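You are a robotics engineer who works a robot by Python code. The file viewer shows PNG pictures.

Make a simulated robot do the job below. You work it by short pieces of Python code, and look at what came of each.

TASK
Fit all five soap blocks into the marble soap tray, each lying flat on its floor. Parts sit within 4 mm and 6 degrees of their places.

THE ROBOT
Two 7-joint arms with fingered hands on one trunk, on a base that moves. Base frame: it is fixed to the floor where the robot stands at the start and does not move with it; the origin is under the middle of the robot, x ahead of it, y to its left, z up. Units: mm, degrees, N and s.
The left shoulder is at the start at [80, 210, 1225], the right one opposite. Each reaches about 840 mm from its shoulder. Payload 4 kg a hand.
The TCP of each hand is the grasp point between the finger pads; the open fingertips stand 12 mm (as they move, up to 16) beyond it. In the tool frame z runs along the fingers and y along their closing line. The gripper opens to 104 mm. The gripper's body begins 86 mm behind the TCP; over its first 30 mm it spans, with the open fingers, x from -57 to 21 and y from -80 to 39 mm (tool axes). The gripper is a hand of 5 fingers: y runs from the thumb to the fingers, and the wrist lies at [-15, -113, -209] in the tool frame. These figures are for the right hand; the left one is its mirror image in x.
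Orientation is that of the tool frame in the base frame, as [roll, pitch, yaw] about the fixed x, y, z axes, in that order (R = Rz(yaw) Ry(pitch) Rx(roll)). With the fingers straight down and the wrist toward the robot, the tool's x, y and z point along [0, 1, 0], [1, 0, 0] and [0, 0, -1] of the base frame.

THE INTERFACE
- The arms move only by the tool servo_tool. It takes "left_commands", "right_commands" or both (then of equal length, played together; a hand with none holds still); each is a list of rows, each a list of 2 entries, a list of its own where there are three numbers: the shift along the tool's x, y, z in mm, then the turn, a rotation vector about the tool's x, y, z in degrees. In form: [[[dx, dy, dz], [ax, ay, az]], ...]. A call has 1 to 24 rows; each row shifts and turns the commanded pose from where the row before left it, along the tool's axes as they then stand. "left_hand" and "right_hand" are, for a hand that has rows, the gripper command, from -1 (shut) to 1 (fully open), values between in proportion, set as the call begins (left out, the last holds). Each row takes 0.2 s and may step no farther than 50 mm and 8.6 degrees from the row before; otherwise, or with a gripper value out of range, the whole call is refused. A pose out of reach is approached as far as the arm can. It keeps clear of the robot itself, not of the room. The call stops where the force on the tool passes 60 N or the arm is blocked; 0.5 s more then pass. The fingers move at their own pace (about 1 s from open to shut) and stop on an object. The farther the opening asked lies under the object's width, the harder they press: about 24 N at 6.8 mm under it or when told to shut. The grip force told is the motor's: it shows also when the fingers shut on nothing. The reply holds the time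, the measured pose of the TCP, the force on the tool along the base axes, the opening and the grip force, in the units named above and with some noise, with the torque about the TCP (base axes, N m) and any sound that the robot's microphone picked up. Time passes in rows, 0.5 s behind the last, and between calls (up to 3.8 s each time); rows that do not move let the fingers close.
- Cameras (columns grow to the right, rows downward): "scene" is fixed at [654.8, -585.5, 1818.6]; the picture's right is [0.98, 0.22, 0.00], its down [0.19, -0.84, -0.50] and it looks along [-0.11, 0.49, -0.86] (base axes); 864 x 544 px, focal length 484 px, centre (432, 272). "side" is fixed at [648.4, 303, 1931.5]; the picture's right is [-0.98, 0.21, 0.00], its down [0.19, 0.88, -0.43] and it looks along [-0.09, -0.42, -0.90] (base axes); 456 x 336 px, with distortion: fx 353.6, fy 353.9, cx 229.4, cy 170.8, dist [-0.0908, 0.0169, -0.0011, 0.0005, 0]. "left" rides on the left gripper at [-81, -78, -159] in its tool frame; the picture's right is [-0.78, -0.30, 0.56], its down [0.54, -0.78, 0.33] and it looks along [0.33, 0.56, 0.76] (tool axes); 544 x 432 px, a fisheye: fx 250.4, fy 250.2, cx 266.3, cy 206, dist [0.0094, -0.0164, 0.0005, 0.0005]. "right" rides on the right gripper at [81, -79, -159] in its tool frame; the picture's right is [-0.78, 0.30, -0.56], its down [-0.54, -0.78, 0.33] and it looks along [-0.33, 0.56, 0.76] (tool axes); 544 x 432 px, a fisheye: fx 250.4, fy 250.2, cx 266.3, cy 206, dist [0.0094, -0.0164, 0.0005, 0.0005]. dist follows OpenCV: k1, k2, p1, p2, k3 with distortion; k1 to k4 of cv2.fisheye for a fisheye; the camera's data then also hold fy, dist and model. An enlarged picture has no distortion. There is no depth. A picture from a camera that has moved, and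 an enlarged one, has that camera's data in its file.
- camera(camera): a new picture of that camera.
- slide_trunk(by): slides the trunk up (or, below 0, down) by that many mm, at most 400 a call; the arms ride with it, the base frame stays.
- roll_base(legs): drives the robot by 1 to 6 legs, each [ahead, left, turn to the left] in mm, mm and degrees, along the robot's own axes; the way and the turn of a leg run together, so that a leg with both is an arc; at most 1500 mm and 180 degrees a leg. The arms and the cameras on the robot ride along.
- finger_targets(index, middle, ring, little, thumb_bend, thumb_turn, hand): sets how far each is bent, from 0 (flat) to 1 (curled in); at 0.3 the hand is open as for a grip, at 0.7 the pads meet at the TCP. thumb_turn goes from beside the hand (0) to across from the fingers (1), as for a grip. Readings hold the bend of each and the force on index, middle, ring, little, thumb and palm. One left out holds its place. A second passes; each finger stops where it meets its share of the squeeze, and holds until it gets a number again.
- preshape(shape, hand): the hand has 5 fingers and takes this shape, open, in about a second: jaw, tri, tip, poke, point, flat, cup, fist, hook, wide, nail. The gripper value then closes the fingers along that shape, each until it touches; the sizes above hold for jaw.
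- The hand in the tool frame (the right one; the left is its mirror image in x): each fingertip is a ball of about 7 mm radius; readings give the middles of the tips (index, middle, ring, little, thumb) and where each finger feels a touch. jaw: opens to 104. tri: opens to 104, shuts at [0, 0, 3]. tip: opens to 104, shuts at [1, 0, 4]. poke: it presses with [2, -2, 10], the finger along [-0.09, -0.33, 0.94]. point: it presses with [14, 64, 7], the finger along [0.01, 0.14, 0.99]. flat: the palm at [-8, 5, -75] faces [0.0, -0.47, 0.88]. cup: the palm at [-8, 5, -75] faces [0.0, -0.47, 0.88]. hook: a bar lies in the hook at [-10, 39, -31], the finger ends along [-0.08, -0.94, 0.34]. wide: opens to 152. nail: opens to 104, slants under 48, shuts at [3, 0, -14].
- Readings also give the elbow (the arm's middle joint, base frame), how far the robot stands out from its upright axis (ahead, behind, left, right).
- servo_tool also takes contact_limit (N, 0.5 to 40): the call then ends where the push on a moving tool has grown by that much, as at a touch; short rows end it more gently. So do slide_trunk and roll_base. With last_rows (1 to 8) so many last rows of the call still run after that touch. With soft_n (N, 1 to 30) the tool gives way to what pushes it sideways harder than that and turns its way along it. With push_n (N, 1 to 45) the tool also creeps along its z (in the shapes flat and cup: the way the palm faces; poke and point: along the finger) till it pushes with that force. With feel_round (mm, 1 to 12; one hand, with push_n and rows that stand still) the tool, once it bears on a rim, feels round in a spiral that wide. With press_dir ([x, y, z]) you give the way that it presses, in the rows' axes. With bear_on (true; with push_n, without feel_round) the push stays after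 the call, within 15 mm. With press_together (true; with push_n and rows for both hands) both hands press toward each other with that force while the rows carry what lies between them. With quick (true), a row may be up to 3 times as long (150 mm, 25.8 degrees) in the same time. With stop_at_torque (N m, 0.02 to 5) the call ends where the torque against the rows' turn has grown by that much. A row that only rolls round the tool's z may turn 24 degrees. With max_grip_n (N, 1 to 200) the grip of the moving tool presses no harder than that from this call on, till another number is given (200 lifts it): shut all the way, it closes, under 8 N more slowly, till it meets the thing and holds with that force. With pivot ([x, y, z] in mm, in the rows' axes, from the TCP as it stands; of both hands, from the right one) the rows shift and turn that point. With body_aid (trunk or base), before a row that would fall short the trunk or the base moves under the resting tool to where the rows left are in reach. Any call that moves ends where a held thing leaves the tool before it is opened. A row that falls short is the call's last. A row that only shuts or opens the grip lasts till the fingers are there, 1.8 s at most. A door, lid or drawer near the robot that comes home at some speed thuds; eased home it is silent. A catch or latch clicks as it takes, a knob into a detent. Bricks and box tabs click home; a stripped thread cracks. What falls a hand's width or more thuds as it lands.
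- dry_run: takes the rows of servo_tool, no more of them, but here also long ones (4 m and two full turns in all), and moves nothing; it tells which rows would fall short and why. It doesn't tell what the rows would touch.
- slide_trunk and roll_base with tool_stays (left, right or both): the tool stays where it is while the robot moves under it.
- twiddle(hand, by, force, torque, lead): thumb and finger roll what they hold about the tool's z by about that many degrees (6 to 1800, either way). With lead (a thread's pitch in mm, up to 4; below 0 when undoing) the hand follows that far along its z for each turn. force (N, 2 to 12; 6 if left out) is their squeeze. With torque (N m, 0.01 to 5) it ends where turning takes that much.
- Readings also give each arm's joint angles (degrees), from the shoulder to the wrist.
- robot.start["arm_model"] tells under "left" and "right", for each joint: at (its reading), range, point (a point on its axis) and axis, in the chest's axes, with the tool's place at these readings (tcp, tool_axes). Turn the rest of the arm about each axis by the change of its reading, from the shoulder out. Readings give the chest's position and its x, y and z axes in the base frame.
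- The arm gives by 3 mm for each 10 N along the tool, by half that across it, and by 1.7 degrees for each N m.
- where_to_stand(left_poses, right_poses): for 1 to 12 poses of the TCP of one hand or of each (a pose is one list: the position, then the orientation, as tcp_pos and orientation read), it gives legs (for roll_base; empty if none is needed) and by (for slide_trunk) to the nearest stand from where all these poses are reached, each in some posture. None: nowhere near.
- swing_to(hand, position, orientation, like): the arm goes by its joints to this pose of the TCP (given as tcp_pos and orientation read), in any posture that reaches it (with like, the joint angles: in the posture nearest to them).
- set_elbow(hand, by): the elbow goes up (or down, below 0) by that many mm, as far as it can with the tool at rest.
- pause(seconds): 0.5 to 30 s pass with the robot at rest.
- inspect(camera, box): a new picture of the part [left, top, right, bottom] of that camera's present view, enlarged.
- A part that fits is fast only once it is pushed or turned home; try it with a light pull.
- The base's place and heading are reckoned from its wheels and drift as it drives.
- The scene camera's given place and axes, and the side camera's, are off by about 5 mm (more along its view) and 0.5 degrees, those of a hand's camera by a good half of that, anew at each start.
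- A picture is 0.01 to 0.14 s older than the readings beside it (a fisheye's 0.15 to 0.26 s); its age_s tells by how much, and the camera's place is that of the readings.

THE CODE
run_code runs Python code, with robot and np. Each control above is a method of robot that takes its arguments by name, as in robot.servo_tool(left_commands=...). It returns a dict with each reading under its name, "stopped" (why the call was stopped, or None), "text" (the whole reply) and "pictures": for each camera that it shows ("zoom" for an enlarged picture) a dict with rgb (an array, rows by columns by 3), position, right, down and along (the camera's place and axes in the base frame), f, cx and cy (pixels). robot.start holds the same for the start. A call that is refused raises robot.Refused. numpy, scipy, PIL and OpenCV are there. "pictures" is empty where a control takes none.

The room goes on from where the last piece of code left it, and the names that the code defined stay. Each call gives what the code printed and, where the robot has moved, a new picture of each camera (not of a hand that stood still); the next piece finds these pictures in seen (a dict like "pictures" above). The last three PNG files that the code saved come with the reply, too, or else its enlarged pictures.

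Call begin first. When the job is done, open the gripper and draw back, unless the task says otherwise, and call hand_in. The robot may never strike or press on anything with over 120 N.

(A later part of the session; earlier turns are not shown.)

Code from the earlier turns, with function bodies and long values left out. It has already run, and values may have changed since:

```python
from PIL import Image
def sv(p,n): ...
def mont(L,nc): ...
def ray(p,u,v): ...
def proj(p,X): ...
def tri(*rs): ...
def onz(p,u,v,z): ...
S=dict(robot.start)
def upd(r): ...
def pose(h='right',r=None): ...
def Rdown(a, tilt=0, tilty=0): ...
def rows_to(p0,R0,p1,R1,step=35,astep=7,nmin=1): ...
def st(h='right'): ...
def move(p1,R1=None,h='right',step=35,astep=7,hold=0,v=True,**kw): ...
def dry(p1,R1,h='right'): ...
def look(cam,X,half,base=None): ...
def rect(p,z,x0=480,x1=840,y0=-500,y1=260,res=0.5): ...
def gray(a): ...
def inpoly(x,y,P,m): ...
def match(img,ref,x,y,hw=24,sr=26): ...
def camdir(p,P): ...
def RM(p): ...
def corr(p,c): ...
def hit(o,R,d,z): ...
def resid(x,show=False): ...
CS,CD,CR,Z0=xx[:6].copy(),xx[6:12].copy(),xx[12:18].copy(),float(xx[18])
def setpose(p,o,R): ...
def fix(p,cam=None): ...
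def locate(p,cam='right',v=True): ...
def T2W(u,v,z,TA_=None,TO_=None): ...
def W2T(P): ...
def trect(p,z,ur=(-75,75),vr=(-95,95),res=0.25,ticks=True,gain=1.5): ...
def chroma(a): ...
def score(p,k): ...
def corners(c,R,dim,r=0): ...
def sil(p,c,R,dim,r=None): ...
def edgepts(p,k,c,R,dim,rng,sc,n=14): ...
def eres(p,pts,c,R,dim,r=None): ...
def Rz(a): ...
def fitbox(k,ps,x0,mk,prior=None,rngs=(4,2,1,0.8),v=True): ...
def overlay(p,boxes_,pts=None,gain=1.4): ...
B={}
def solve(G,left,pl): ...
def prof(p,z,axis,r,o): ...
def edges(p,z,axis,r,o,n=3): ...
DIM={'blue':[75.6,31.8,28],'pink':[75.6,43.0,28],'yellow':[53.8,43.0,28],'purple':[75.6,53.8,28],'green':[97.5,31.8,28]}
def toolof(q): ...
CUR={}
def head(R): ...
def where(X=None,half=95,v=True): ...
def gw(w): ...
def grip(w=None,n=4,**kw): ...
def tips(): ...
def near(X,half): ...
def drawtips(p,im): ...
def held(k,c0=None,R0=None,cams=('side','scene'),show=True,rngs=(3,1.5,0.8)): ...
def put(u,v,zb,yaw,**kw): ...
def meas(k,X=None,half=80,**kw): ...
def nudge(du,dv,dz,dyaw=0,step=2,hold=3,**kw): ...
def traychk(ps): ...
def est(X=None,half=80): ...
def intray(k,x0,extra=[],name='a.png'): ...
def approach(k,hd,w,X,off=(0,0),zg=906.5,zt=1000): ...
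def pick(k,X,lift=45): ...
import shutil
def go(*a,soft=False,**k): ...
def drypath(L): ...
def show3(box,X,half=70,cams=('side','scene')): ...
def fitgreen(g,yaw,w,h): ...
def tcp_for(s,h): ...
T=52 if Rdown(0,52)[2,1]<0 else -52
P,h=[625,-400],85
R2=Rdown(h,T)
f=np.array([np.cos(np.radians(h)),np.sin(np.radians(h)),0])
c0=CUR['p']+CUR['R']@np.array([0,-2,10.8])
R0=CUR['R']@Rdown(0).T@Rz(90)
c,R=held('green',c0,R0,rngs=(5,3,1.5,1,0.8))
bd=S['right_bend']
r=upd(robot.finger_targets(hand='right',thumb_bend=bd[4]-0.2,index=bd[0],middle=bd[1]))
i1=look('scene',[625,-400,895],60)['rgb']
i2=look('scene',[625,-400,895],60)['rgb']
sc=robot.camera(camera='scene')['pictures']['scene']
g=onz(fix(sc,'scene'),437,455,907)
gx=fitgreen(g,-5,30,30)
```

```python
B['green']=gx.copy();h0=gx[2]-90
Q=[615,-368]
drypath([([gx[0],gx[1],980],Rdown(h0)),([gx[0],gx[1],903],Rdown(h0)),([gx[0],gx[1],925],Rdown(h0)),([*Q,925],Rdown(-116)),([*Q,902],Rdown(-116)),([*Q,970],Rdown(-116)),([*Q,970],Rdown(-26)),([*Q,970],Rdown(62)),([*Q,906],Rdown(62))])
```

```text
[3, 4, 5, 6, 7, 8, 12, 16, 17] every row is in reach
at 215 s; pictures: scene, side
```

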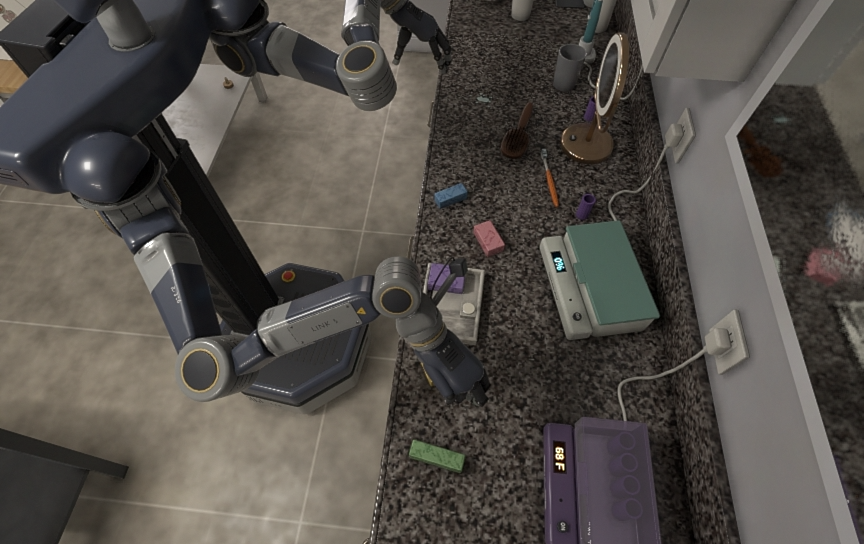

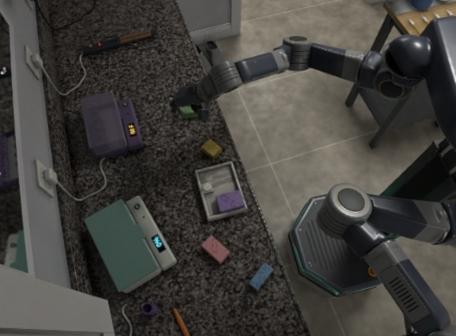

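```python
approach('green',h0,44,[710,-390,Z0],zg=903,zt=980)
assert np.linalg.norm(CUR['p']-[gx[0],gx[1],903])<3
grip(None,n=6,max_grip_n=8);assert S['right_gripper_width']>20
go(CUR['p']+[0,0,20],step=6)
go([*Q,922],Rdown(-116),step=12,astep=5)
go([*Q,902],step=2,contact_limit=3,soft=True)
grip(42,n=4)
go(CUR['p']+[0,0,70],step=12)
go([610,-440,1000],Rdown(-26),astep=6,hold=3)
where([690,-320,Z0],90)
gx=fitgreen(Q,-26,27.8,31.5);B['green']=gx.copy()
```

```text
every row is in reach
right t 217.1 p [ 625.8 -429.3  978.1] o [-179.8, 0.2, -3.4] F [0.3, 0.1, 0.3] w 43.0 g 0.2 stop None
right t 218.4 p [ 626.8 -428.7  934.3] o [-179.9, 0.2, -3.3] F [-1.4, 0.5, 0.2] w 43.0 g 0.1 stop None
locate 67 res 0.02 shift [ 0.6  0.4 -1.6]
TCP [ 628.3 -425.6  934.6] head -93.18 z axis [-0.2, -0.06] read [ 626.8 -428.7  934.3]
right t 220.2 p [ 624.9 -430.3  902.4] o [-179.8, 0.3, -3.7] F [-0.1, 0.8, 0.8] w 43.0 g 0.0 stop None
locate 90 res 0.025 shift [-1.2 -0.1 -0.4]
TCP [ 625.1 -428.4  902.1] head -93.72 z axis [-0.31, 0.02] read [ 624.9 -430.3  902.4]
[[ 631.1 -457.1  898.3]
 [ 613.9 -456.6  898.3]
 [ 626.3 -398.5  899.5]] want [ 626.6 -427.7    0. ]
right t 222.6 p [ 625.  -430.3  902.5] o [-179.8, 0.3, -3.7] F [-0.4, -0.5, -0.5] w 21.5 g 8.1 stop None
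[[9.4, 17.0, 4.1], [-7.9, 18.5, 3.9]] [0.1, -21.1, 2.3] [4.4, 3.9, 0.0, 0.1, 8.2, 0.0]
right t 223.9 p [ 625.4 -430.3  922.6] o [-179.8, 0.3, -3.7] F [-0.2, -0.7, -0.2] w 21.4 g 8.3 stop None
right t 225.6 p [ 614.4 -369.3  923. ] o [179.9, -0.2, -25.8] F [-0.4, -0.8, -0.2] w 21.4 g 7.8 stop None
right t 228.2 p [ 614.9 -371.4  902.1] o [179.9, -0.3, -25.8] F [0.9, 0.5, -0.8] w 21.4 g 8.0 stop None
right t 230.2 p [ 614.5 -371.1  902.2] o [179.9, -0.3, -25.8] F [-0.1, 0.2, 0.3] w 40.9 g 0.0 stop None
[[8.9, 28.1, 4.3], [-8.0, 28.6, 3.2]] [-0.4, -29.9, 2.8] [0.0, 0.0, 0.1, 0.0, 0.0, 0.0]
right t 231.9 p [ 613.6 -370.8  972.3] o [179.9, -0.3, -25.8] F [-0.3, -0.5, 0.3] w 40.9 g 0.1 stop None
right t 235.6 p [ 609.6 -443.3  999.5] o [179.9, -0.1, 64.2] F [-0.3, 0.2, 0.8] w 40.9 g 0.1 stop None
locate 122 res 0.02 shift [ 0.4 -0.1 -0.6]
TCP [ 608.9 -442.1 1000.4] head -25.71 z axis [0.05, 0.11] read [ 609.6 -443.3  999.5]
green [617.59, -369.14, -25.02, 97.7, 28.07, 31.3] n [72, 112, 112] mad [0.09, 0.08, 0.05]
at 236 s; pictures: scene, right, side, a.png
```

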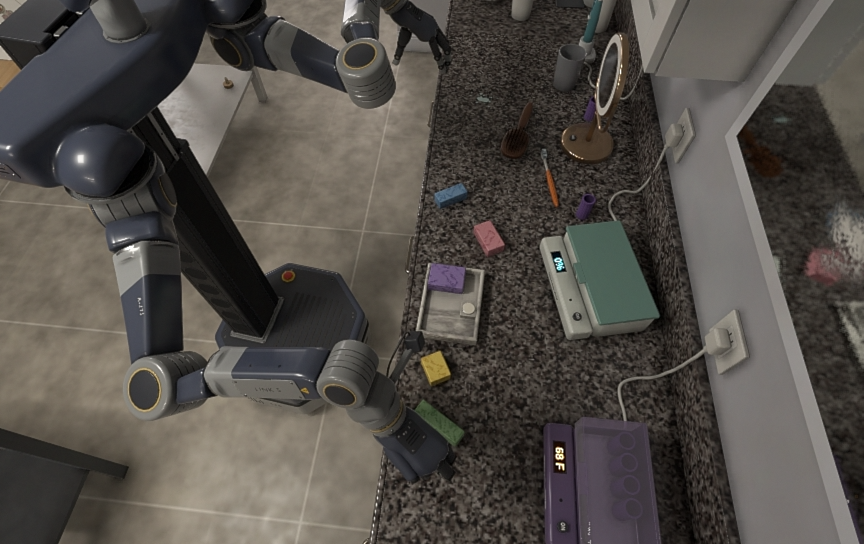

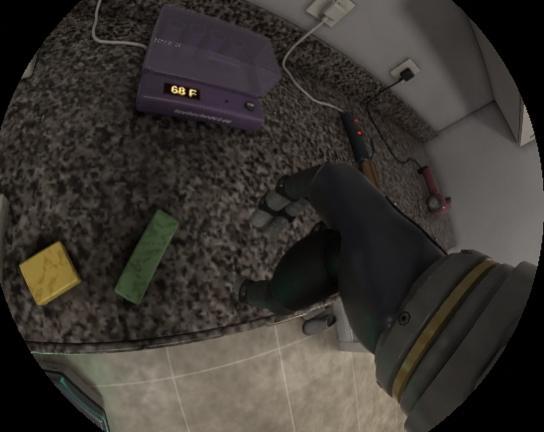

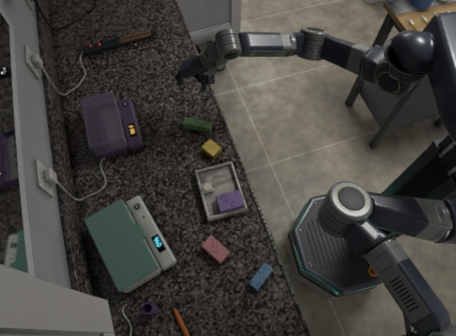

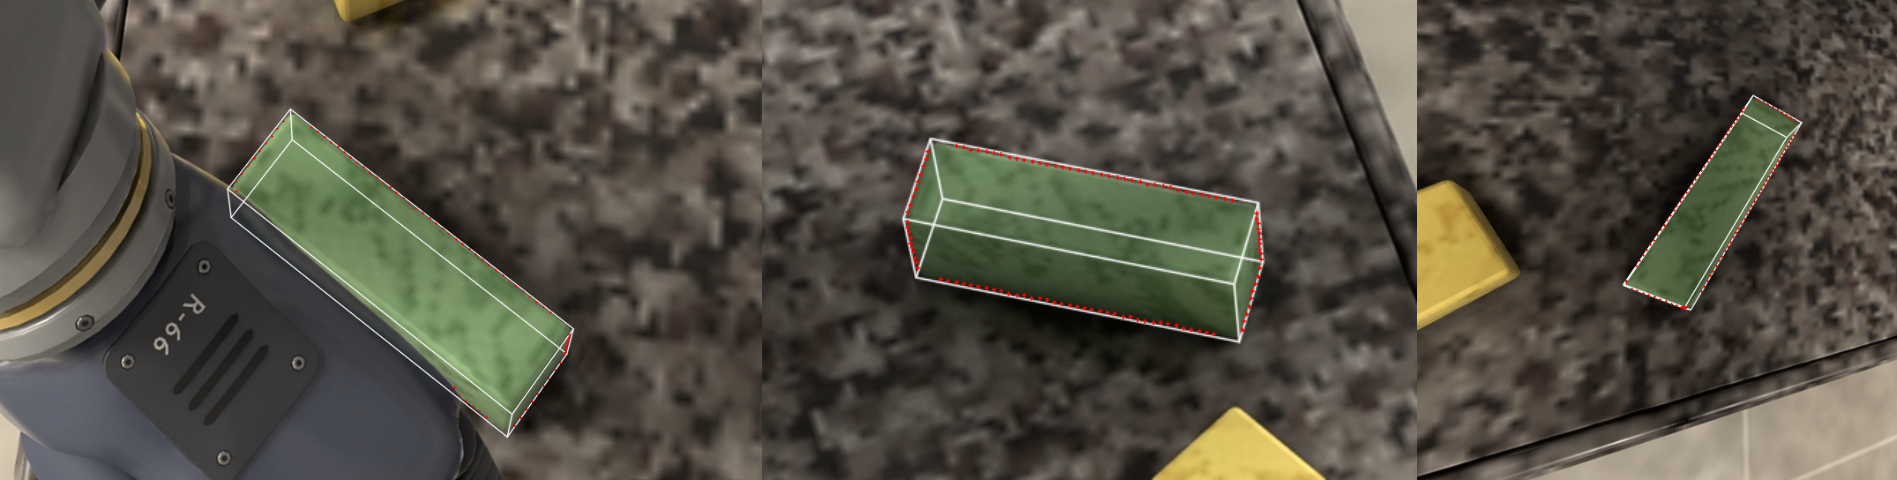

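```python
h1=gx[2]+90
approach('green',h1,42,[580,-370,Z0],zg=907.3,zt=975)
print(CUR['p'])
dz=907.3-CUR['p'][2]
assert np.linalg.norm(CUR['p']-[gx[0],gx[1],907.3])<3 and abs(dz)<1.3
grip(None,n=8,max_grip_n=6);assert S['right_gripper_width']>20;print(S['right_touch'])
go(CUR['p']+[0,0,24],step=6,hold=2)
go([620,-385,930],Rdown(75,T/2),step=15,astep=5)
go([*P,922],R2,step=15,astep=5,hold=3)
where([640,-330,Z0],80);print(S['right_touch'],tips())
c0=CUR['p']+CUR['R']@np.array([0,-1,12]);R0=CUR['R']@Rdown(0).T@Rz(90)
DIM['green']=[97.5,27.8,31.5]
c,R=held('green',c0,R0,rngs=(5,3,1.5,1,0.8));low=corners(c,R,DIM['green'],2)[:,2].min()-2-Z0;print('lowest',low,'tilt',np.degrees(np.arccos(R[2,2])))
DIM['green']=[97.5,31.6,27.8]
```

```text
every row is in reach
right t 238.8 p [ 619.  -369.9  974.7] o [179.8, 0.2, 154.8] F [0.1, 0.7, 0.4] w 40.9 g 0.0 stop None
right t 240.5 p [ 619.1 -369.6  933.6] o [179.7, 0.1, 154.7] F [0.6, 0.2, 0.5] w 40.9 g 0.1 stop None
locate 30 res 0.034 shift [-1.7 -0.6 -0.6]
TCP [ 619.2 -371.3  934.1] head 64.74 z axis [0.28, -0.02] read [ 619.1 -369.6  933.6]
right t 242.2 p [ 617.7 -367.9  907.8] o [-179.7, -0.3, 155.3] F [0.0, 0.4, 0.1] w 40.9 g 0.1 stop None
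locate 25 res 0.03 shift [ 0.1  0.3 -0.3]
TCP [ 618.7 -367.7  908.3] head 65.25 z axis [-0.16, -0.18] read [ 617.7 -367.9  907.8]
[[ 622.4 -338.4  903.9]
 [ 638.  -345.1  905. ]
 [ 606.6 -395.   905.6]] want [ 617.6 -369.1    0. ]
[ 618.7 -367.7  908.3]
right t 244.9 p [ 617.5 -368.   907.6] o [-179.8, -0.3, 155.3] F [-0.5, 0.4, -0.1] w 21.5 g 5.5 stop None
[[9.0, 18.0, 5.0], [-8.0, 17.9, 4.6]] [-0.1, -21.1, 2.2] [4.0, 3.0, 0.0, 0.1, 7.0, 0.0]
[[9.1, 12.9, 4.2], [-7.8, 12.6, 4.1], None, None, [0.3, -14.4, 2.4]]
right t 246.2 p [ 616.8 -367.3  931.5] o [-179.8, -0.3, 155.3] F [-0.9, -0.6, -1.2] w 21.5 g 5.9 stop None
right t 247.9 p [ 619.7 -383.8  930. ] o [-154.1, 0.0, 164.8] F [0.2, 0.5, -1.3] w 21.1 g 6.6 stop None
right t 250.6 p [ 623.5 -400.4  921.8] o [-128.1, 0.2, 174.8] F [-0.4, 0.0, -1.0] w 21.1 g 5.7 stop None
locate 42 res 0.018 shift [ 0.5 -0.4 -0.8]
TCP [ 625.8 -399.9  923.3] head 84.69 z axis [-4.0, -44.96] read [ 623.5 -400.4  921.8]
[[8.2, 13.2, 4.7], [-7.9, 12.9, 4.4], None, None, [1.4, -15.8, 2.6]] [[ 617.5 -391.9  906. ]
 [ 634.4 -393.2  906.4]
 [ 624.1 -415.2  938. ]]
green [0.11, 0.07, -1.04, -0.47, -2.54, 1.25] n [65, 42, 104] mad [0.09, 0.1, 0.05]
BLOCK uv [14.22, -294.57] bottom z 901.68 rpy [52.25, 2.67, 172.04] in tool [-0.1 -0.1 12.6]
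lowest 13.986271966811842 tilt 52.3023578987479
at 251 s; pictures: scene, right, side, a.png
```

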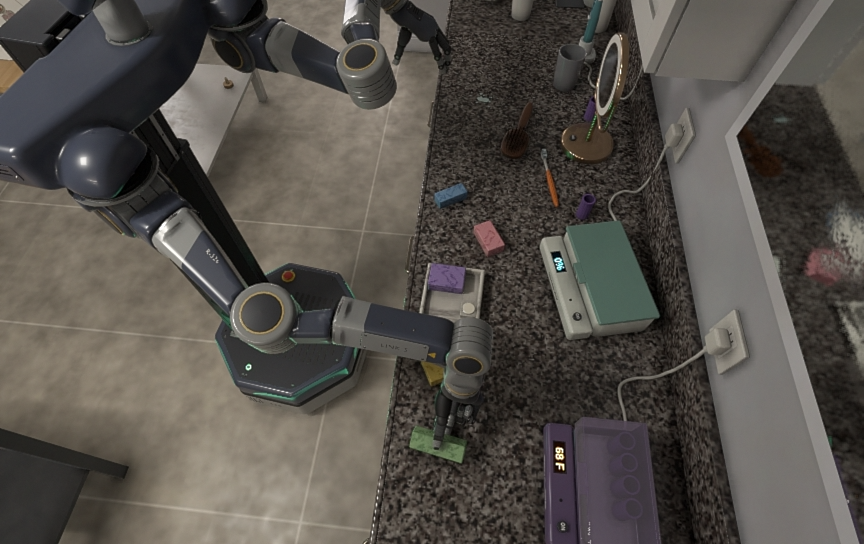

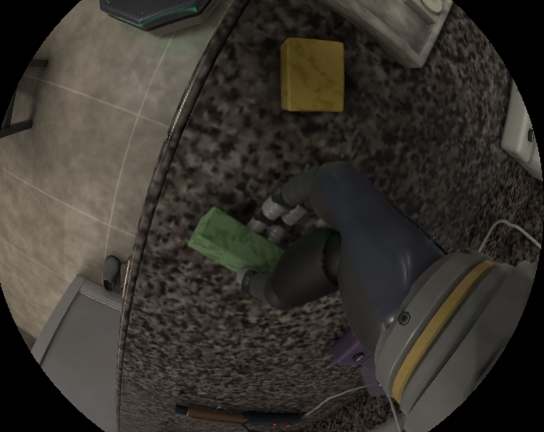

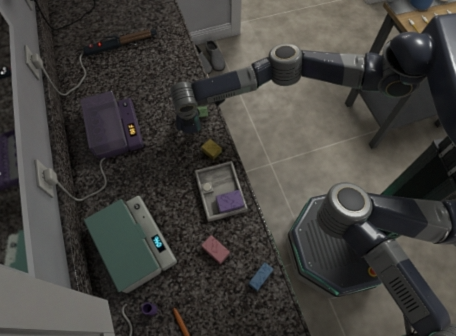

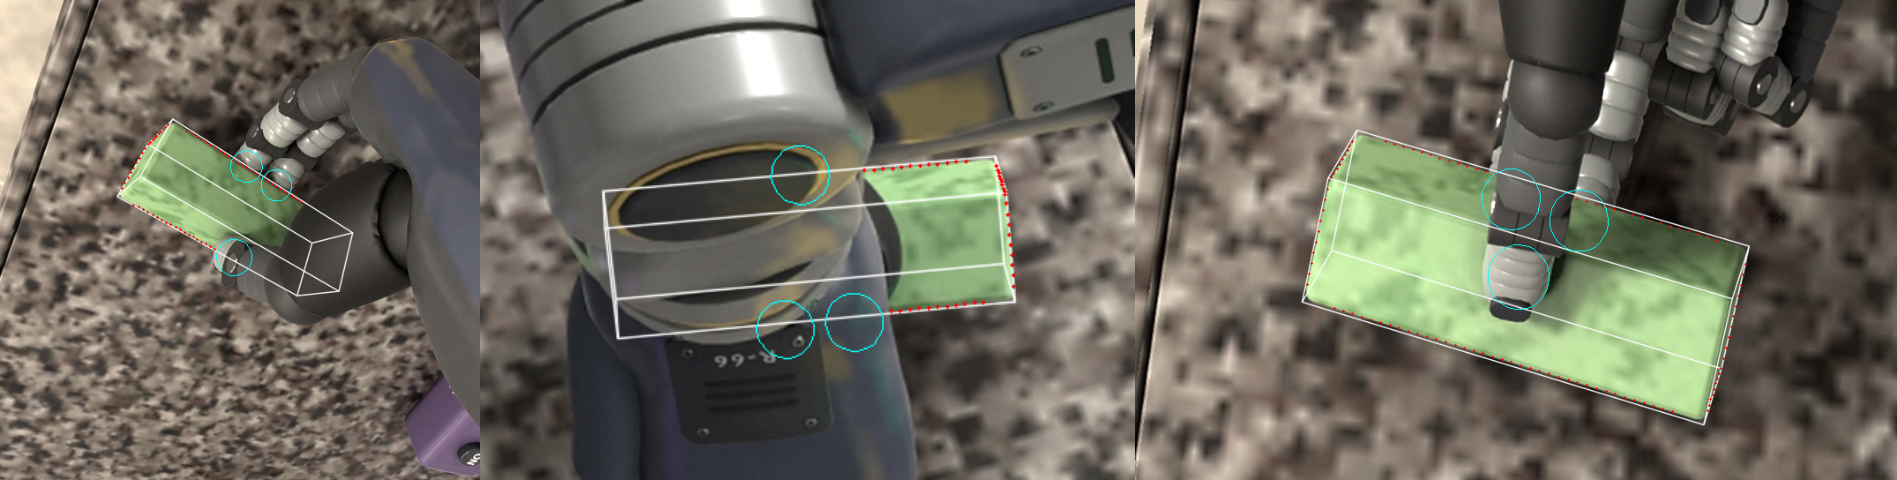

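```python
go(CUR['p']+[0,0,-17],step=1.2,contact_limit=3,soft=True);print(S.get('right_touch'))
def tiltchk():
    where([640,-330,Z0],80,v=False);print('TCP',CUR['p'],tips()[:,2]-Z0)
    DIM['green']=[97.5,27.8,31.5]
    c,R=held('green',rngs=(4,2,1,0.8));lo=np.sort(corners(c,R,DIM['green'],2)[:,2])[:2]-2-Z0;print('lowest',lo,'tilt',np.degrees(np.arccos(R[2,2])))
    DIM['green']=[97.5,31.6,27.8]
tiltchk();shutil.copy('a.png','b.png')
r=upd(robot.servo_tool(right_commands=[[[0,0,0],[0,0,0]]]*4,max_grip_n=2));st()
grip(31,n=4)
tiltchk()
```

```text
!! resync runk travel left (down, up): [-597.0, 243.0]
robot x, y, heading: [0.2, 0.3, -0.4]
stands out: [693.0, 270.0, 458.0, 426.0]
chest position: [3.2, -0.7, 1220.5]
chest axes: [[1.0, 0.0, -0.0031], [0.0, 1.0, 0.0001], [0.0031, -0.0001, 1.0]]
stopped in row 14 (right hand): the force on the tool changed by as much as was asked; the commanded pose now lies on the row's line, as far along as the tool got
right t 253.9 p [ 621.7 -400.6  908.8] o [-128.1, 0.2, 174.8] F [-0.5, 0.8, 0.1] w 21.5 g 6.3 stop stopped in row 14 (right hand): the force on the tool changed by as much as was asked; the commanded pose now lies on the row's line, as far along as the tool got
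[[10.4, 12.0, 3.8], [-8.5, 12.3, 4.2], None, None, [0.8, -15.7, 2.5]]
TCP [ 624.6 -399.1  910.1] [14.  14.8 45. ]
green [-0.48, -0.23, 0.6, -0.43, 1.9, -1.23] n [66, 42, 104] mad [0.07, 0.05, 0.04]
BLOCK uv [12.6, -293.9] bottom z 889.0 rpy [52.68, 0.8, 170.78] in tool [ 0.4 -0.8 12.4]
lowest [2.8 4.2] tilt 52.689222370838074
right t 255.1 p [ 621.7 -400.7  909. ] o [-128.1, 0.2, 174.7] F [0.5, -0.9, 0.2] w 21.8 g 2.1 stop None
right t 256.6 p [ 623.7 -401.6  911.2] o [-127.9, 0.2, 174.7] F [0.0, -1.3, 4.5] w 28.9 g 0.1 stop None
[[8.3, 21.8, 4.2], [-9.3, 20.7, 4.7]] [0.0, -24.9, 2.8] [0.0, 4.6, 0.1, 0.1, 0.0, 0.0]
TCP [ 624.1 -400.4  911.8] [12.3 12.9 50. ]
green [-1.17, -14.19, -11.95, 17.11, -0.7, -0.4] n [17, 38, 57] mad [0.47, 0.09, 0.06]
BLOCK uv [9.87, -309.25] bottom z 878.78 rpy [35.73, -0.09, 170.23] in tool [ 0.2 -0.1 31. ]
lowest [-7.1 -7. ] tilt 35.734467295257915
at 257 s; pictures: scene, right, side, b.png, a.png
```

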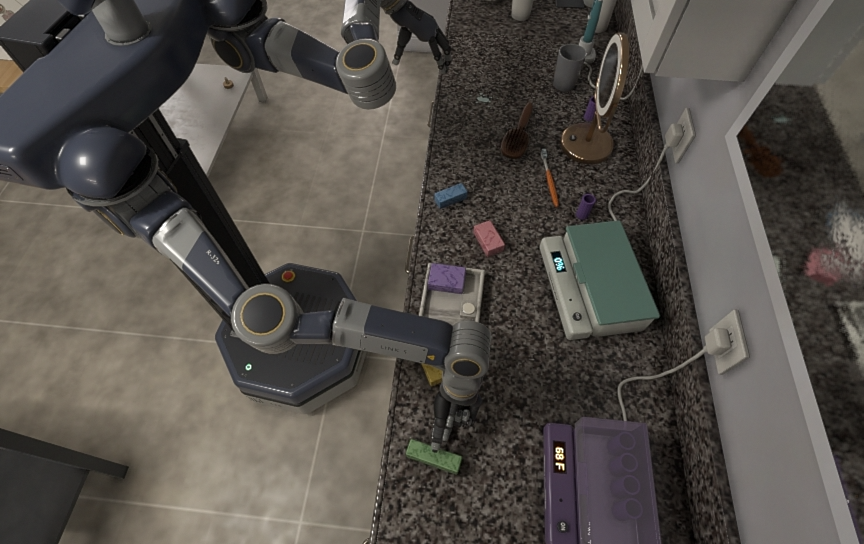

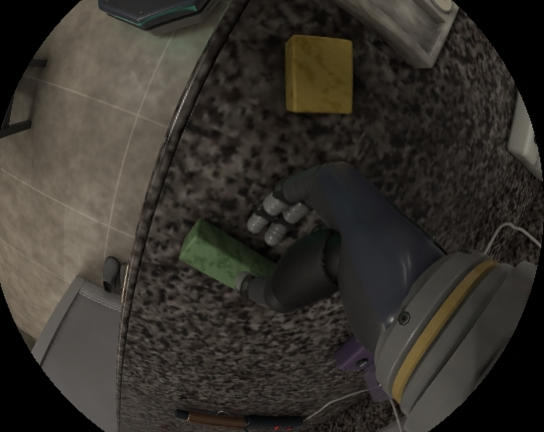

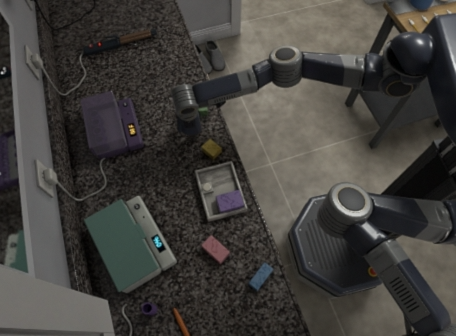

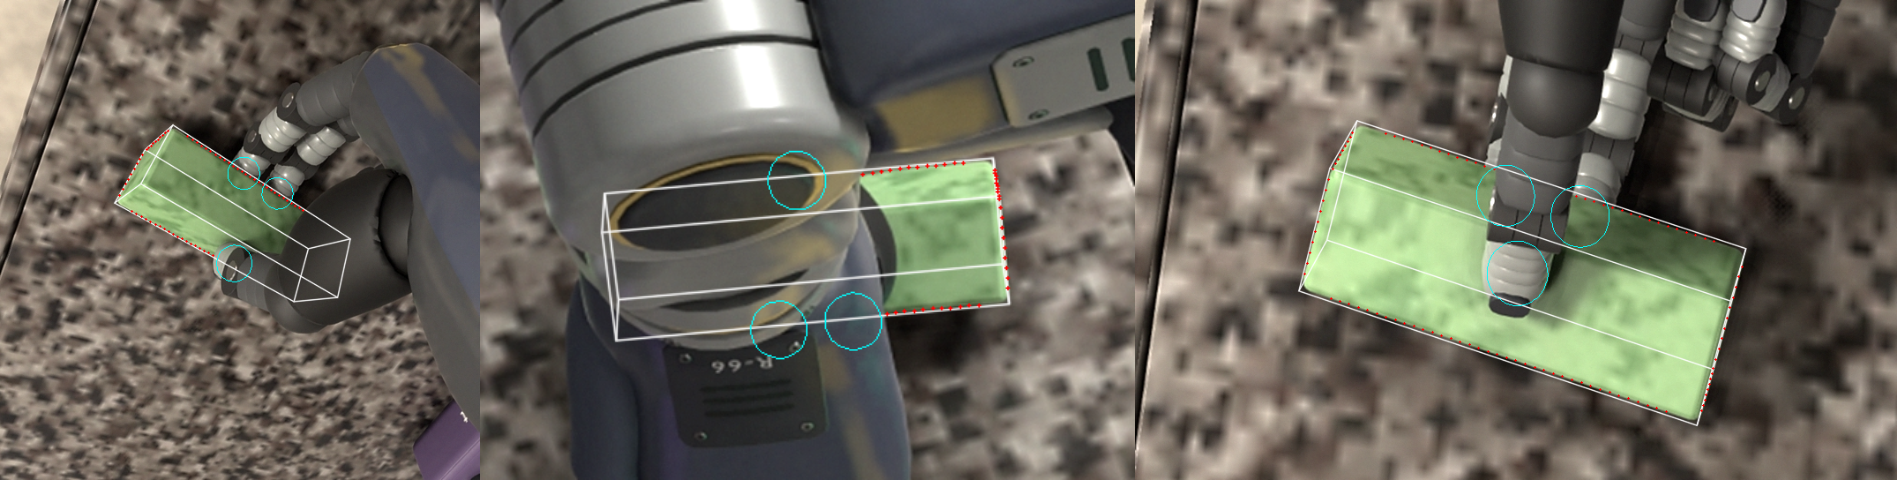

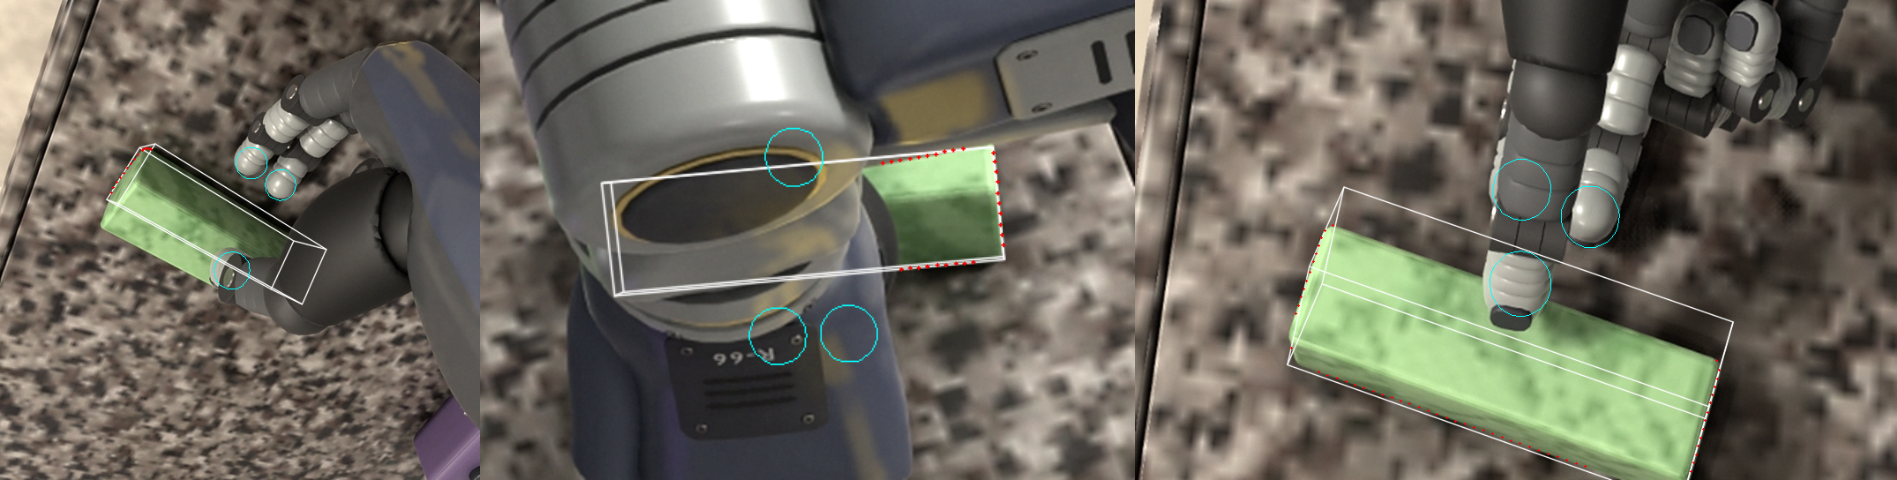

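```python
CUR['p'],CUR['R']=toolof(CUR['q'])
go(CUR['p']+f*8+[0,0,8],step=4)
go(CUR['p']+f*5+[0,0,70],step=12)
go([620,-330,1020],Rdown(30,20),step=20,astep=6,right_hand=gw(44))
go([680,-470,1010],Rdown(-60),step=20,astep=6,hold=3)
where([690,-340,Z0],90)
gx=fitgreen([622,-430],-5,27.8,31.5);B['green']=gx.copy();h0=gx[2]-90
P=[650,-385]
for h in (0,-10,10):
    R2=Rdown(h,-52);f=np.array([np.cos(np.radians(h)),np.sin(np.radians(h)),0])
    drypath([([gx[0],gx[1],980],Rdown(h0)),([gx[0],gx[1],907],Rdown(h0)),([gx[0],gx[1],935],Rdown(h0)),([*P,935],Rdown(h)),([*P,935],R2),([*P,905],R2),(np.array([*P,905])-25*f,R2),(np.array([*P,980])-25*f,R2)])
```

```text
right t 258.1 p [ 624.2 -391.   917. ] o [-128.1, 0.2, 175.0] F [0.6, 0.5, 0.1] w 29.7 g 0.1 stop None
right t 259.8 p [ 624.  -387.2  987.5] o [-128.1, 0.2, 175.0] F [-0.5, -0.2, 0.2] w 29.4 g 0.2 stop None
right t 262.7 p [ 619.2 -330.4 1015.5] o [-159.9, 0.0, 120.1] F [0.1, -0.9, 0.1] w 43.6 g 0.0 stop None
right t 267.1 p [ 680.4 -471.5 1005.6] o [-179.8, 0.3, 30.4] F [-0.7, 0.2, -0.1] w 43.6 g 0.1 stop None
locate 111 res 0.02 shift [-1.4 -1.3 -0.3]
TCP [ 678.8 -470.3 1006.5] head -59.73 z axis [-0.16, -0.09] read [ 680.4 -471.5 1005.6]
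green [621.04, -429.57, -5.8, 97.51, 27.76, 31.62] n [48, 114, 102] mad [0.06, 0.07, 0.07]
[2, 3, 4, 8, 11, 12, 13, 14] every row is in reach
[2, 3, 4, 8, 11, 12, 13, 14] every row is in reach
[2, 3, 4, 9, 12, 13, 14, 15] every row is in reach
at 267 s; pictures: scene, right, side, a.png
```

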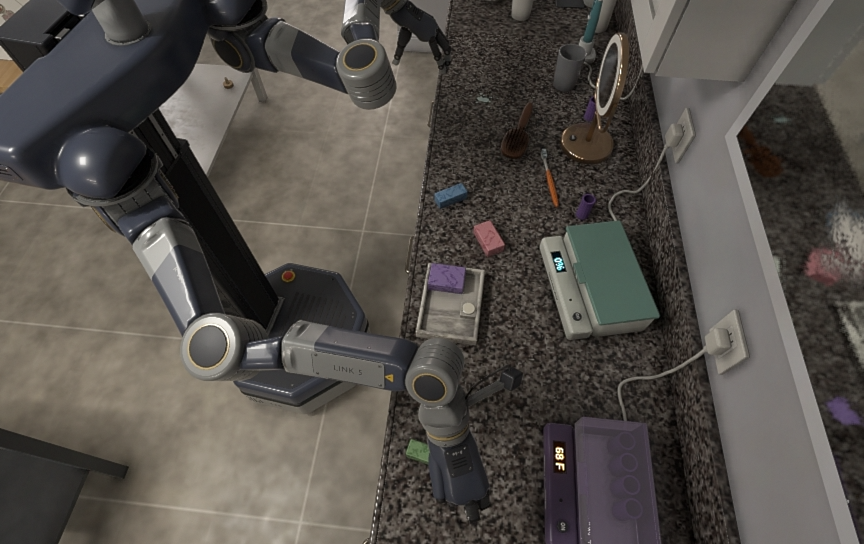

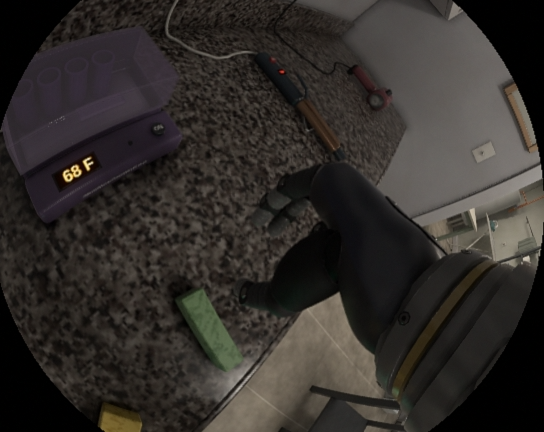

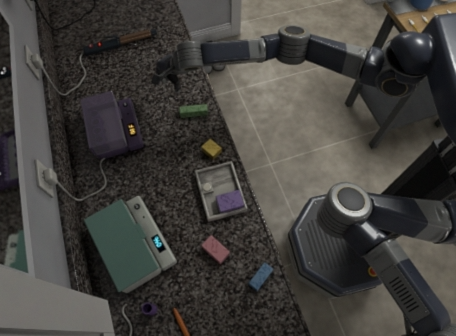

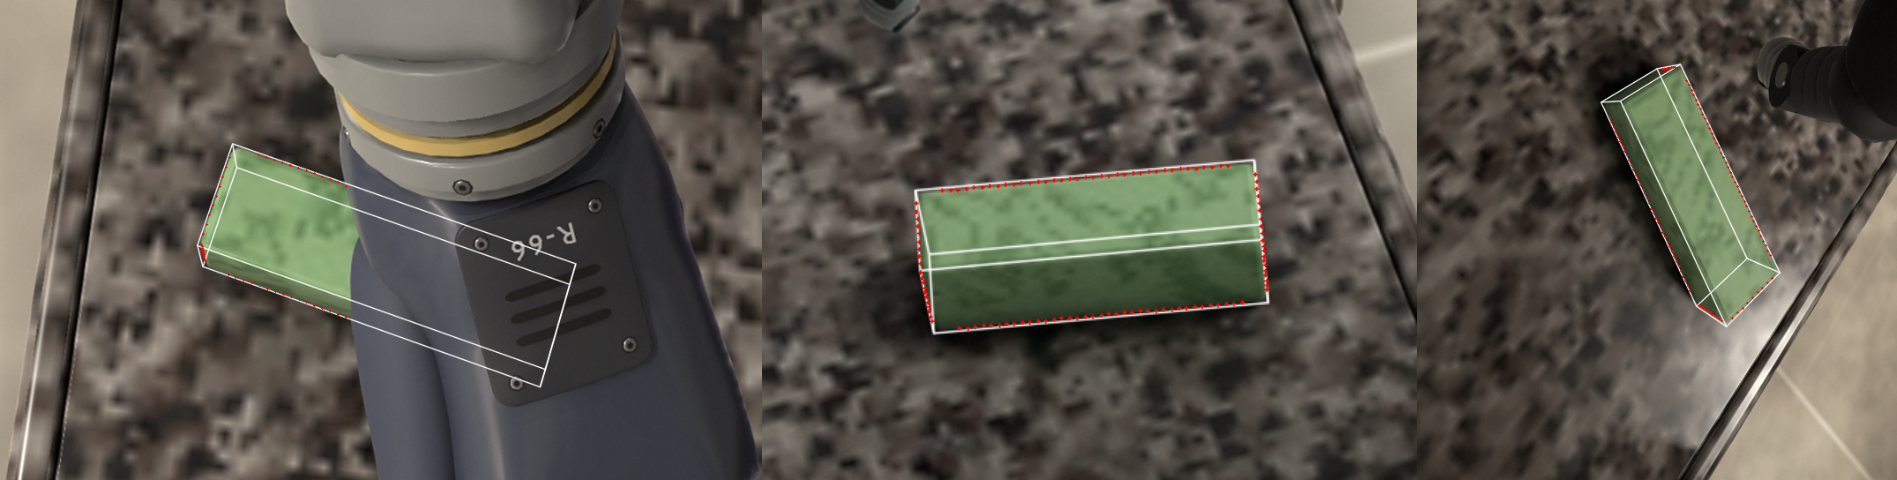

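```python
approach('green',h0,42,[710,-390,Z0],zg=907.3,zt=980)
dz=907.3-CUR['p'][2]
assert np.linalg.norm(CUR['p']-[gx[0],gx[1],907.3])<3 and abs(dz)<1.3
grip(None,n=8,max_grip_n=7);assert S['right_gripper_width']>20;print(S['right_touch'])
go(CUR['p']+[0,0,26],step=6,hold=2)
h=0;R2=Rdown(h,-52);f=np.array([1.,0,0])
go([*P,935],Rdown(h),step=15,astep=5)
go([*P,938],R2,step=15,astep=4,hold=3,contact_limit=8)
print(S['right_elbow'],S['right_joint angles'])
where([700,-330,Z0],60);print(S['right_touch'],tips())
c0=CUR['p']+CUR['R']@np.array([0,-1,12]);R0=CUR['R']@Rdown(0).T@Rz(90)
DIM['green']=[97.5,27.8,31.5]
c,R=held('green',c0,R0,rngs=(5,3,1.5,1,0.8));low=np.sort(corners(c,R,DIM['green'],2)[:,2])[:2]-2-Z0;print('lowest',low,'tilt',np.degrees(np.arccos(R[2,2])))
DIM['green']=[97.5,31.6,27.8]
```

```text
every row is in reach
right t 269.0 p [ 622.  -428.9  980.4] o [179.9, 0.1, -6.1] F [-0.1, 0.4, 0.3] w 42.7 g 0.0 stop None
right t 270.3 p [ 622.9 -428.7  933.8] o [179.9, 0.1, -6.1] F [-0.3, -0.1, -0.6] w 42.7 g 0.1 stop None
locate 69 res 0.019 shift [ 1.   0.4 -0.1]
TCP [ 623.4 -426.4  933.8] head -96.05 z axis [-0.14, -0.21] read [ 622.9 -428.7  933.8]
right t 271.9 p [ 619.8 -431.   909.6] o [-180.0, -0.3, -5.6] F [1.0, 1.0, 0.5] w 42.7 g 0.0 stop None
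locate 97 res 0.024 shift [-1.4  0.8 -0.3]
TCP [ 620.9 -430.1  909.2] head -95.55 z axis [0.3, -0.1] read [ 619.8 -431.   909.6]
[[ 625.6 -459.2  904.6]
 [ 609.2 -457.   905.6]
 [ 624.  -399.7  907. ]] want [ 621.  -429.6    0. ]
Traceback (most recent call last):
  File "code50", line 3, in <module>
    assert np.linalg.norm(CUR['p']-[gx[0],gx[1],907.3])<3 and abs(dz)<1.3
           ^^^^^^^^^^^^^^^^^^^^^^^^^^^^^^^^^^^^^^^^^^^^^^^^^^^^^^^^^^^^^^
AssertionError
at 272 s; pictures: scene, right, side, a.png
```

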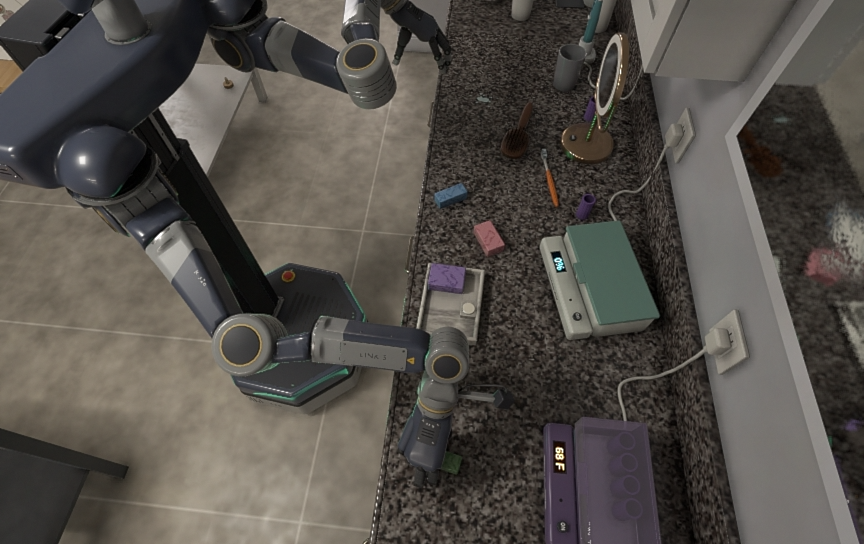

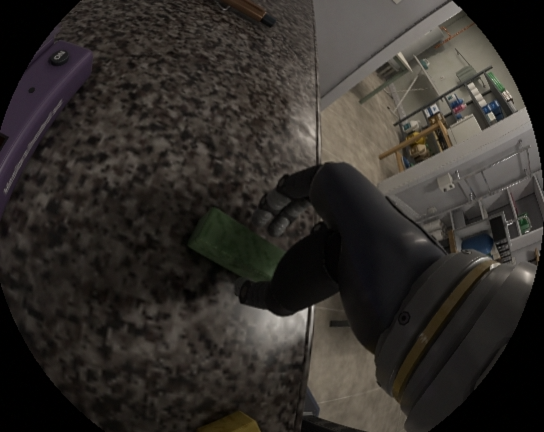

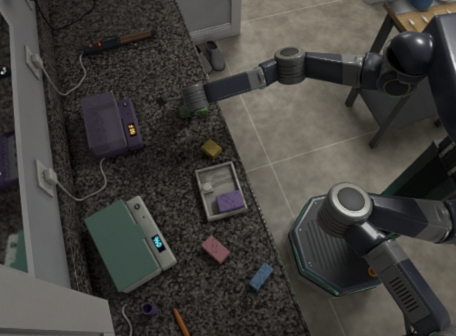

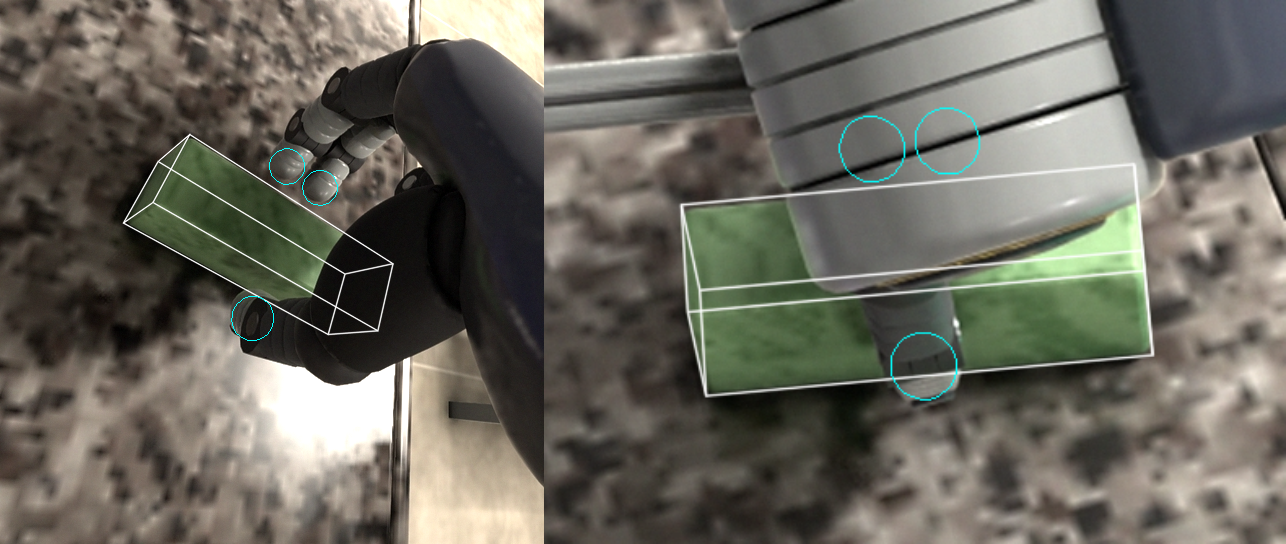

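```python
def setz(z,X,tol=0.7):
    for i in range(4):
        if abs(CUR['p'][2]-z)<tol: break
        go(CUR['p']+[0,0,(z-CUR['p'][2])*0.8],v=False,hold=3);where(X,70,v=False)
    print('TCP',CUR['p'])
setz(907.0,[710,-390,Z0])
grip(None,n=8,max_grip_n=7);assert S['right_gripper_width']>20;print(S['right_touch'])
go(CUR['p']+[0,0,26],step=6,hold=2)
h=0;R2=Rdown(h,-52);f=np.array([1.,0,0])
go([*P,935],Rdown(h),step=15,astep=5)
go([*P,938],R2,step=15,astep=4,hold=3,contact_limit=8)
print(S['right_elbow'],S['right_joint angles'])
where([700,-330,Z0],60);print(S['right_touch'],tips())
c0=CUR['p']+CUR['R']@np.array([0,-1,12]);R0=CUR['R']@Rdown(0).T@Rz(90)
DIM['green']=[97.5,27.8,31.5]
c,R=held('green',c0,R0,rngs=(5,3,1.5,1,0.8));low=np.sort(corners(c,R,DIM['green'],2)[:,2])[:2]-2-Z0;print('lowest',low,'tilt',np.degrees(np.arccos(R[2,2])))
DIM['green']=[97.5,31.6,27.8]
```

```text
TCP [ 620.6 -429.1  906.9]
right t 275.2 p [ 619.9 -431.8  906.7] o [-180.0, -0.3, -5.6] F [-0.2, 0.4, 0.1] w 23.3 g 7.1 stop None
[[8.5, 19.2, 3.0], [-7.5, 19.7, 3.4]] [0.0, -20.5, 3.6] [2.9, 3.3, 0.0, 0.0, 6.4, 0.1]
[[8.6, 14.2, 3.2], [-7.1, 14.3, 3.9], None, None, [0.0, -14.4, 3.0]]
right t 276.7 p [ 620.  -432.3  931.8] o [-179.4, -0.1, -5.5] F [0.3, 0.4, -1.5] w 23.7 g 6.6 stop None
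right t 281.4 p [ 649.9 -388.5  935.3] o [-180.0, -0.5, 89.9] F [0.1, 0.4, -1.3] w 22.9 g 7.2 stop None
right t 284.8 p [ 650.  -388.7  937.2] o [128.0, -0.6, 90.0] F [-0.5, 1.0, -0.7] w 23.8 g 7.7 stop None
[115.3, -412.0, 1001.6] [75.4, 44.0, -84.5, 74.3, 41.5, 6.5, 3.2]
locate 77 res 0.029 shift [ 0.4  0.8 -0.4]
TCP [ 649.2 -387.4  937.4] head -0.61 z axis [45.08, 0.28] read [ 650.  -388.7  937.2]
[[8.5, 14.0, 4.2], [-8.7, 14.2, 3.9], None, None, [-1.2, -13.7, 2.5]] [[ 663.4 -379.1  950.8]
 [ 664.5 -396.9  949.5]
 [ 639.1 -387.6  919.6]]
green [0.29, -0.05, 1.92, -0.41, -0.49, -0.76] n [66, 90, 79] mad [0.1, 0.12, 0.12]
BLOCK uv [49.01, -274.57] bottom z 917.17 rpy [0.1, -52.37, -4.89] in tool [-0.   0.7 11. ]
lowest [31.6 31.7] tilt 52.37210821402741
at 285 s; pictures: scene, right, side, a.png
```

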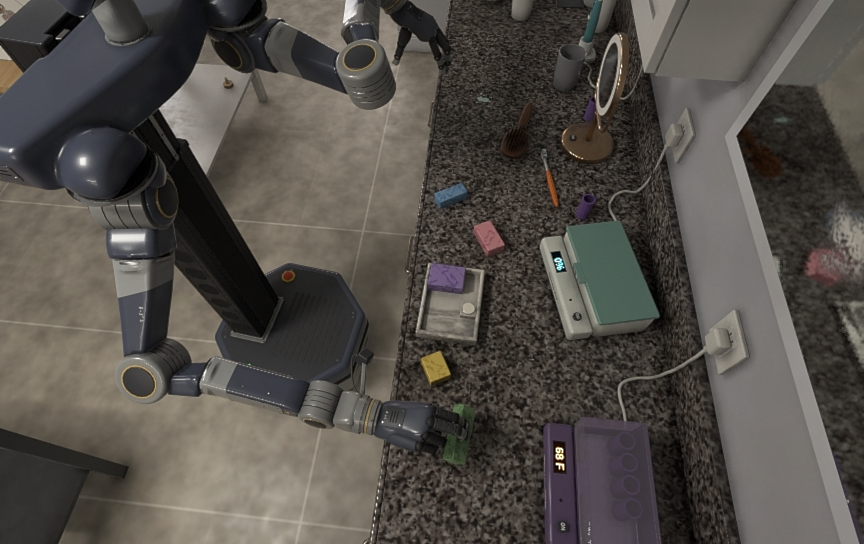

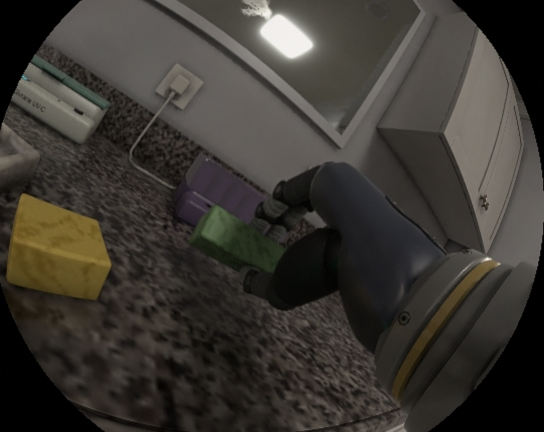

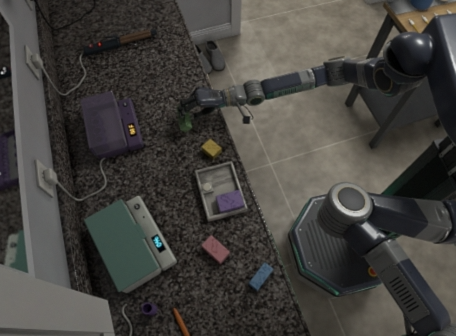

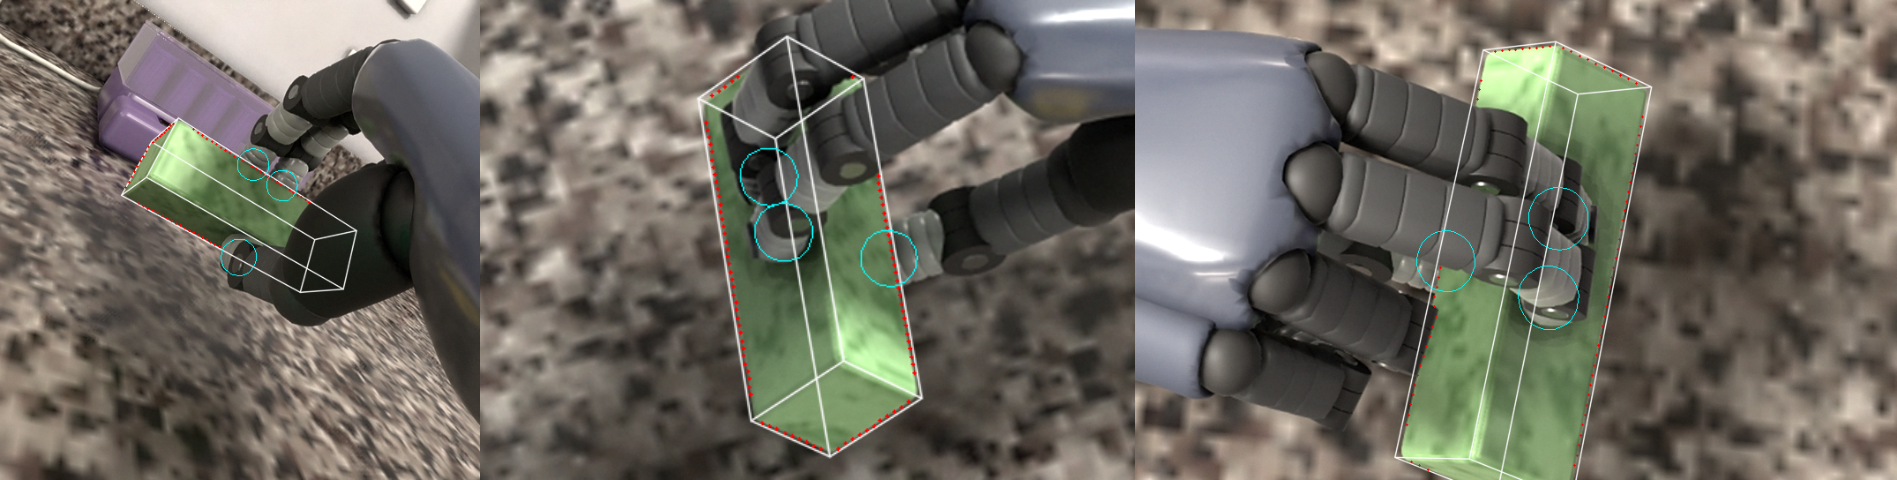

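```python
go(CUR['p']+[0,0,-15],Rdown(0,-50),step=4,contact_limit=4)
go(CUR['p']+[0,0,-19],step=1.2,contact_limit=3,soft=True);print(S.get('right_touch'),S['right_finger forces'],S['right_moment'])
def tiltchk():
    where([700,-330,Z0],60,v=False);print('TCP',CUR['p'],tips()[:,2]-Z0)
    DIM['green']=[97.5,27.8,31.5]
    c,R=held('green',rngs=(4,2,1,0.8));lo=np.sort(corners(c,R,DIM['green'],2)[:,2])[:2]-2-Z0;print('lowest',lo,'tilt',np.degrees(np.arccos(R[2,2])))
    DIM['green']=[97.5,31.6,27.8]
tiltchk()
```

```text
right t 286.2 p [ 649.3 -388.4  923.7] o [130.1, 0.1, 90.0] F [-0.8, -0.6, -1.0] w 23.8 g 7.1 stop None
!! resync runk travel left (down, up): [-596.0, 244.0]
robot x, y, heading: [0.2, 0.3, -0.4]
stands out: [677.0, 270.0, 457.0, 481.0]
chest position: [2.7, -0.7, 1221.7]
chest axes: [[1.0, 0.0, -0.0024], [0.0, 1.0, 0.0006], [0.0024, -0.0006, 1.0]]
stopped in row 17 (right hand): the force on the tool changed by as much as was asked; the commanded pose now lies on the row's line, as far along as the tool got
right t 290.1 p [ 649.1 -386.9  907.1] o [130.1, 0.1, 89.9] F [0.5, 0.8, 0.6] w 24.6 g 6.7 stop stopped in row 17 (right hand): the force on the tool changed by as much as was asked; the commanded pose now lies on the row's line, as far along as the tool got
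[[7.5, 13.2, 2.8], [-8.6, 14.2, 3.9], None, None, [-1.2, -13.7, 3.7]] [3.3, 3.8, 0.1, 0.0, 6.6, 0.1] [-0.03, -0.02, 0.0]
TCP [ 649.3 -387.7  905.4] [39.  37.3  8.2]
green [0.24, 0.07, 0.15, 0.52, 0.55, 1.66] n [46, 87, 71] mad [0.1, 0.07, 0.06]
BLOCK uv [49.12, -274.83] bottom z 885.01 rpy [-0.09, -49.91, -3.07] in tool [ 0.   1.  11.1]
lowest [-0.7 -0.6] tilt 49.90622994482605
at 290 s; pictures: scene, right, side, a.png
```

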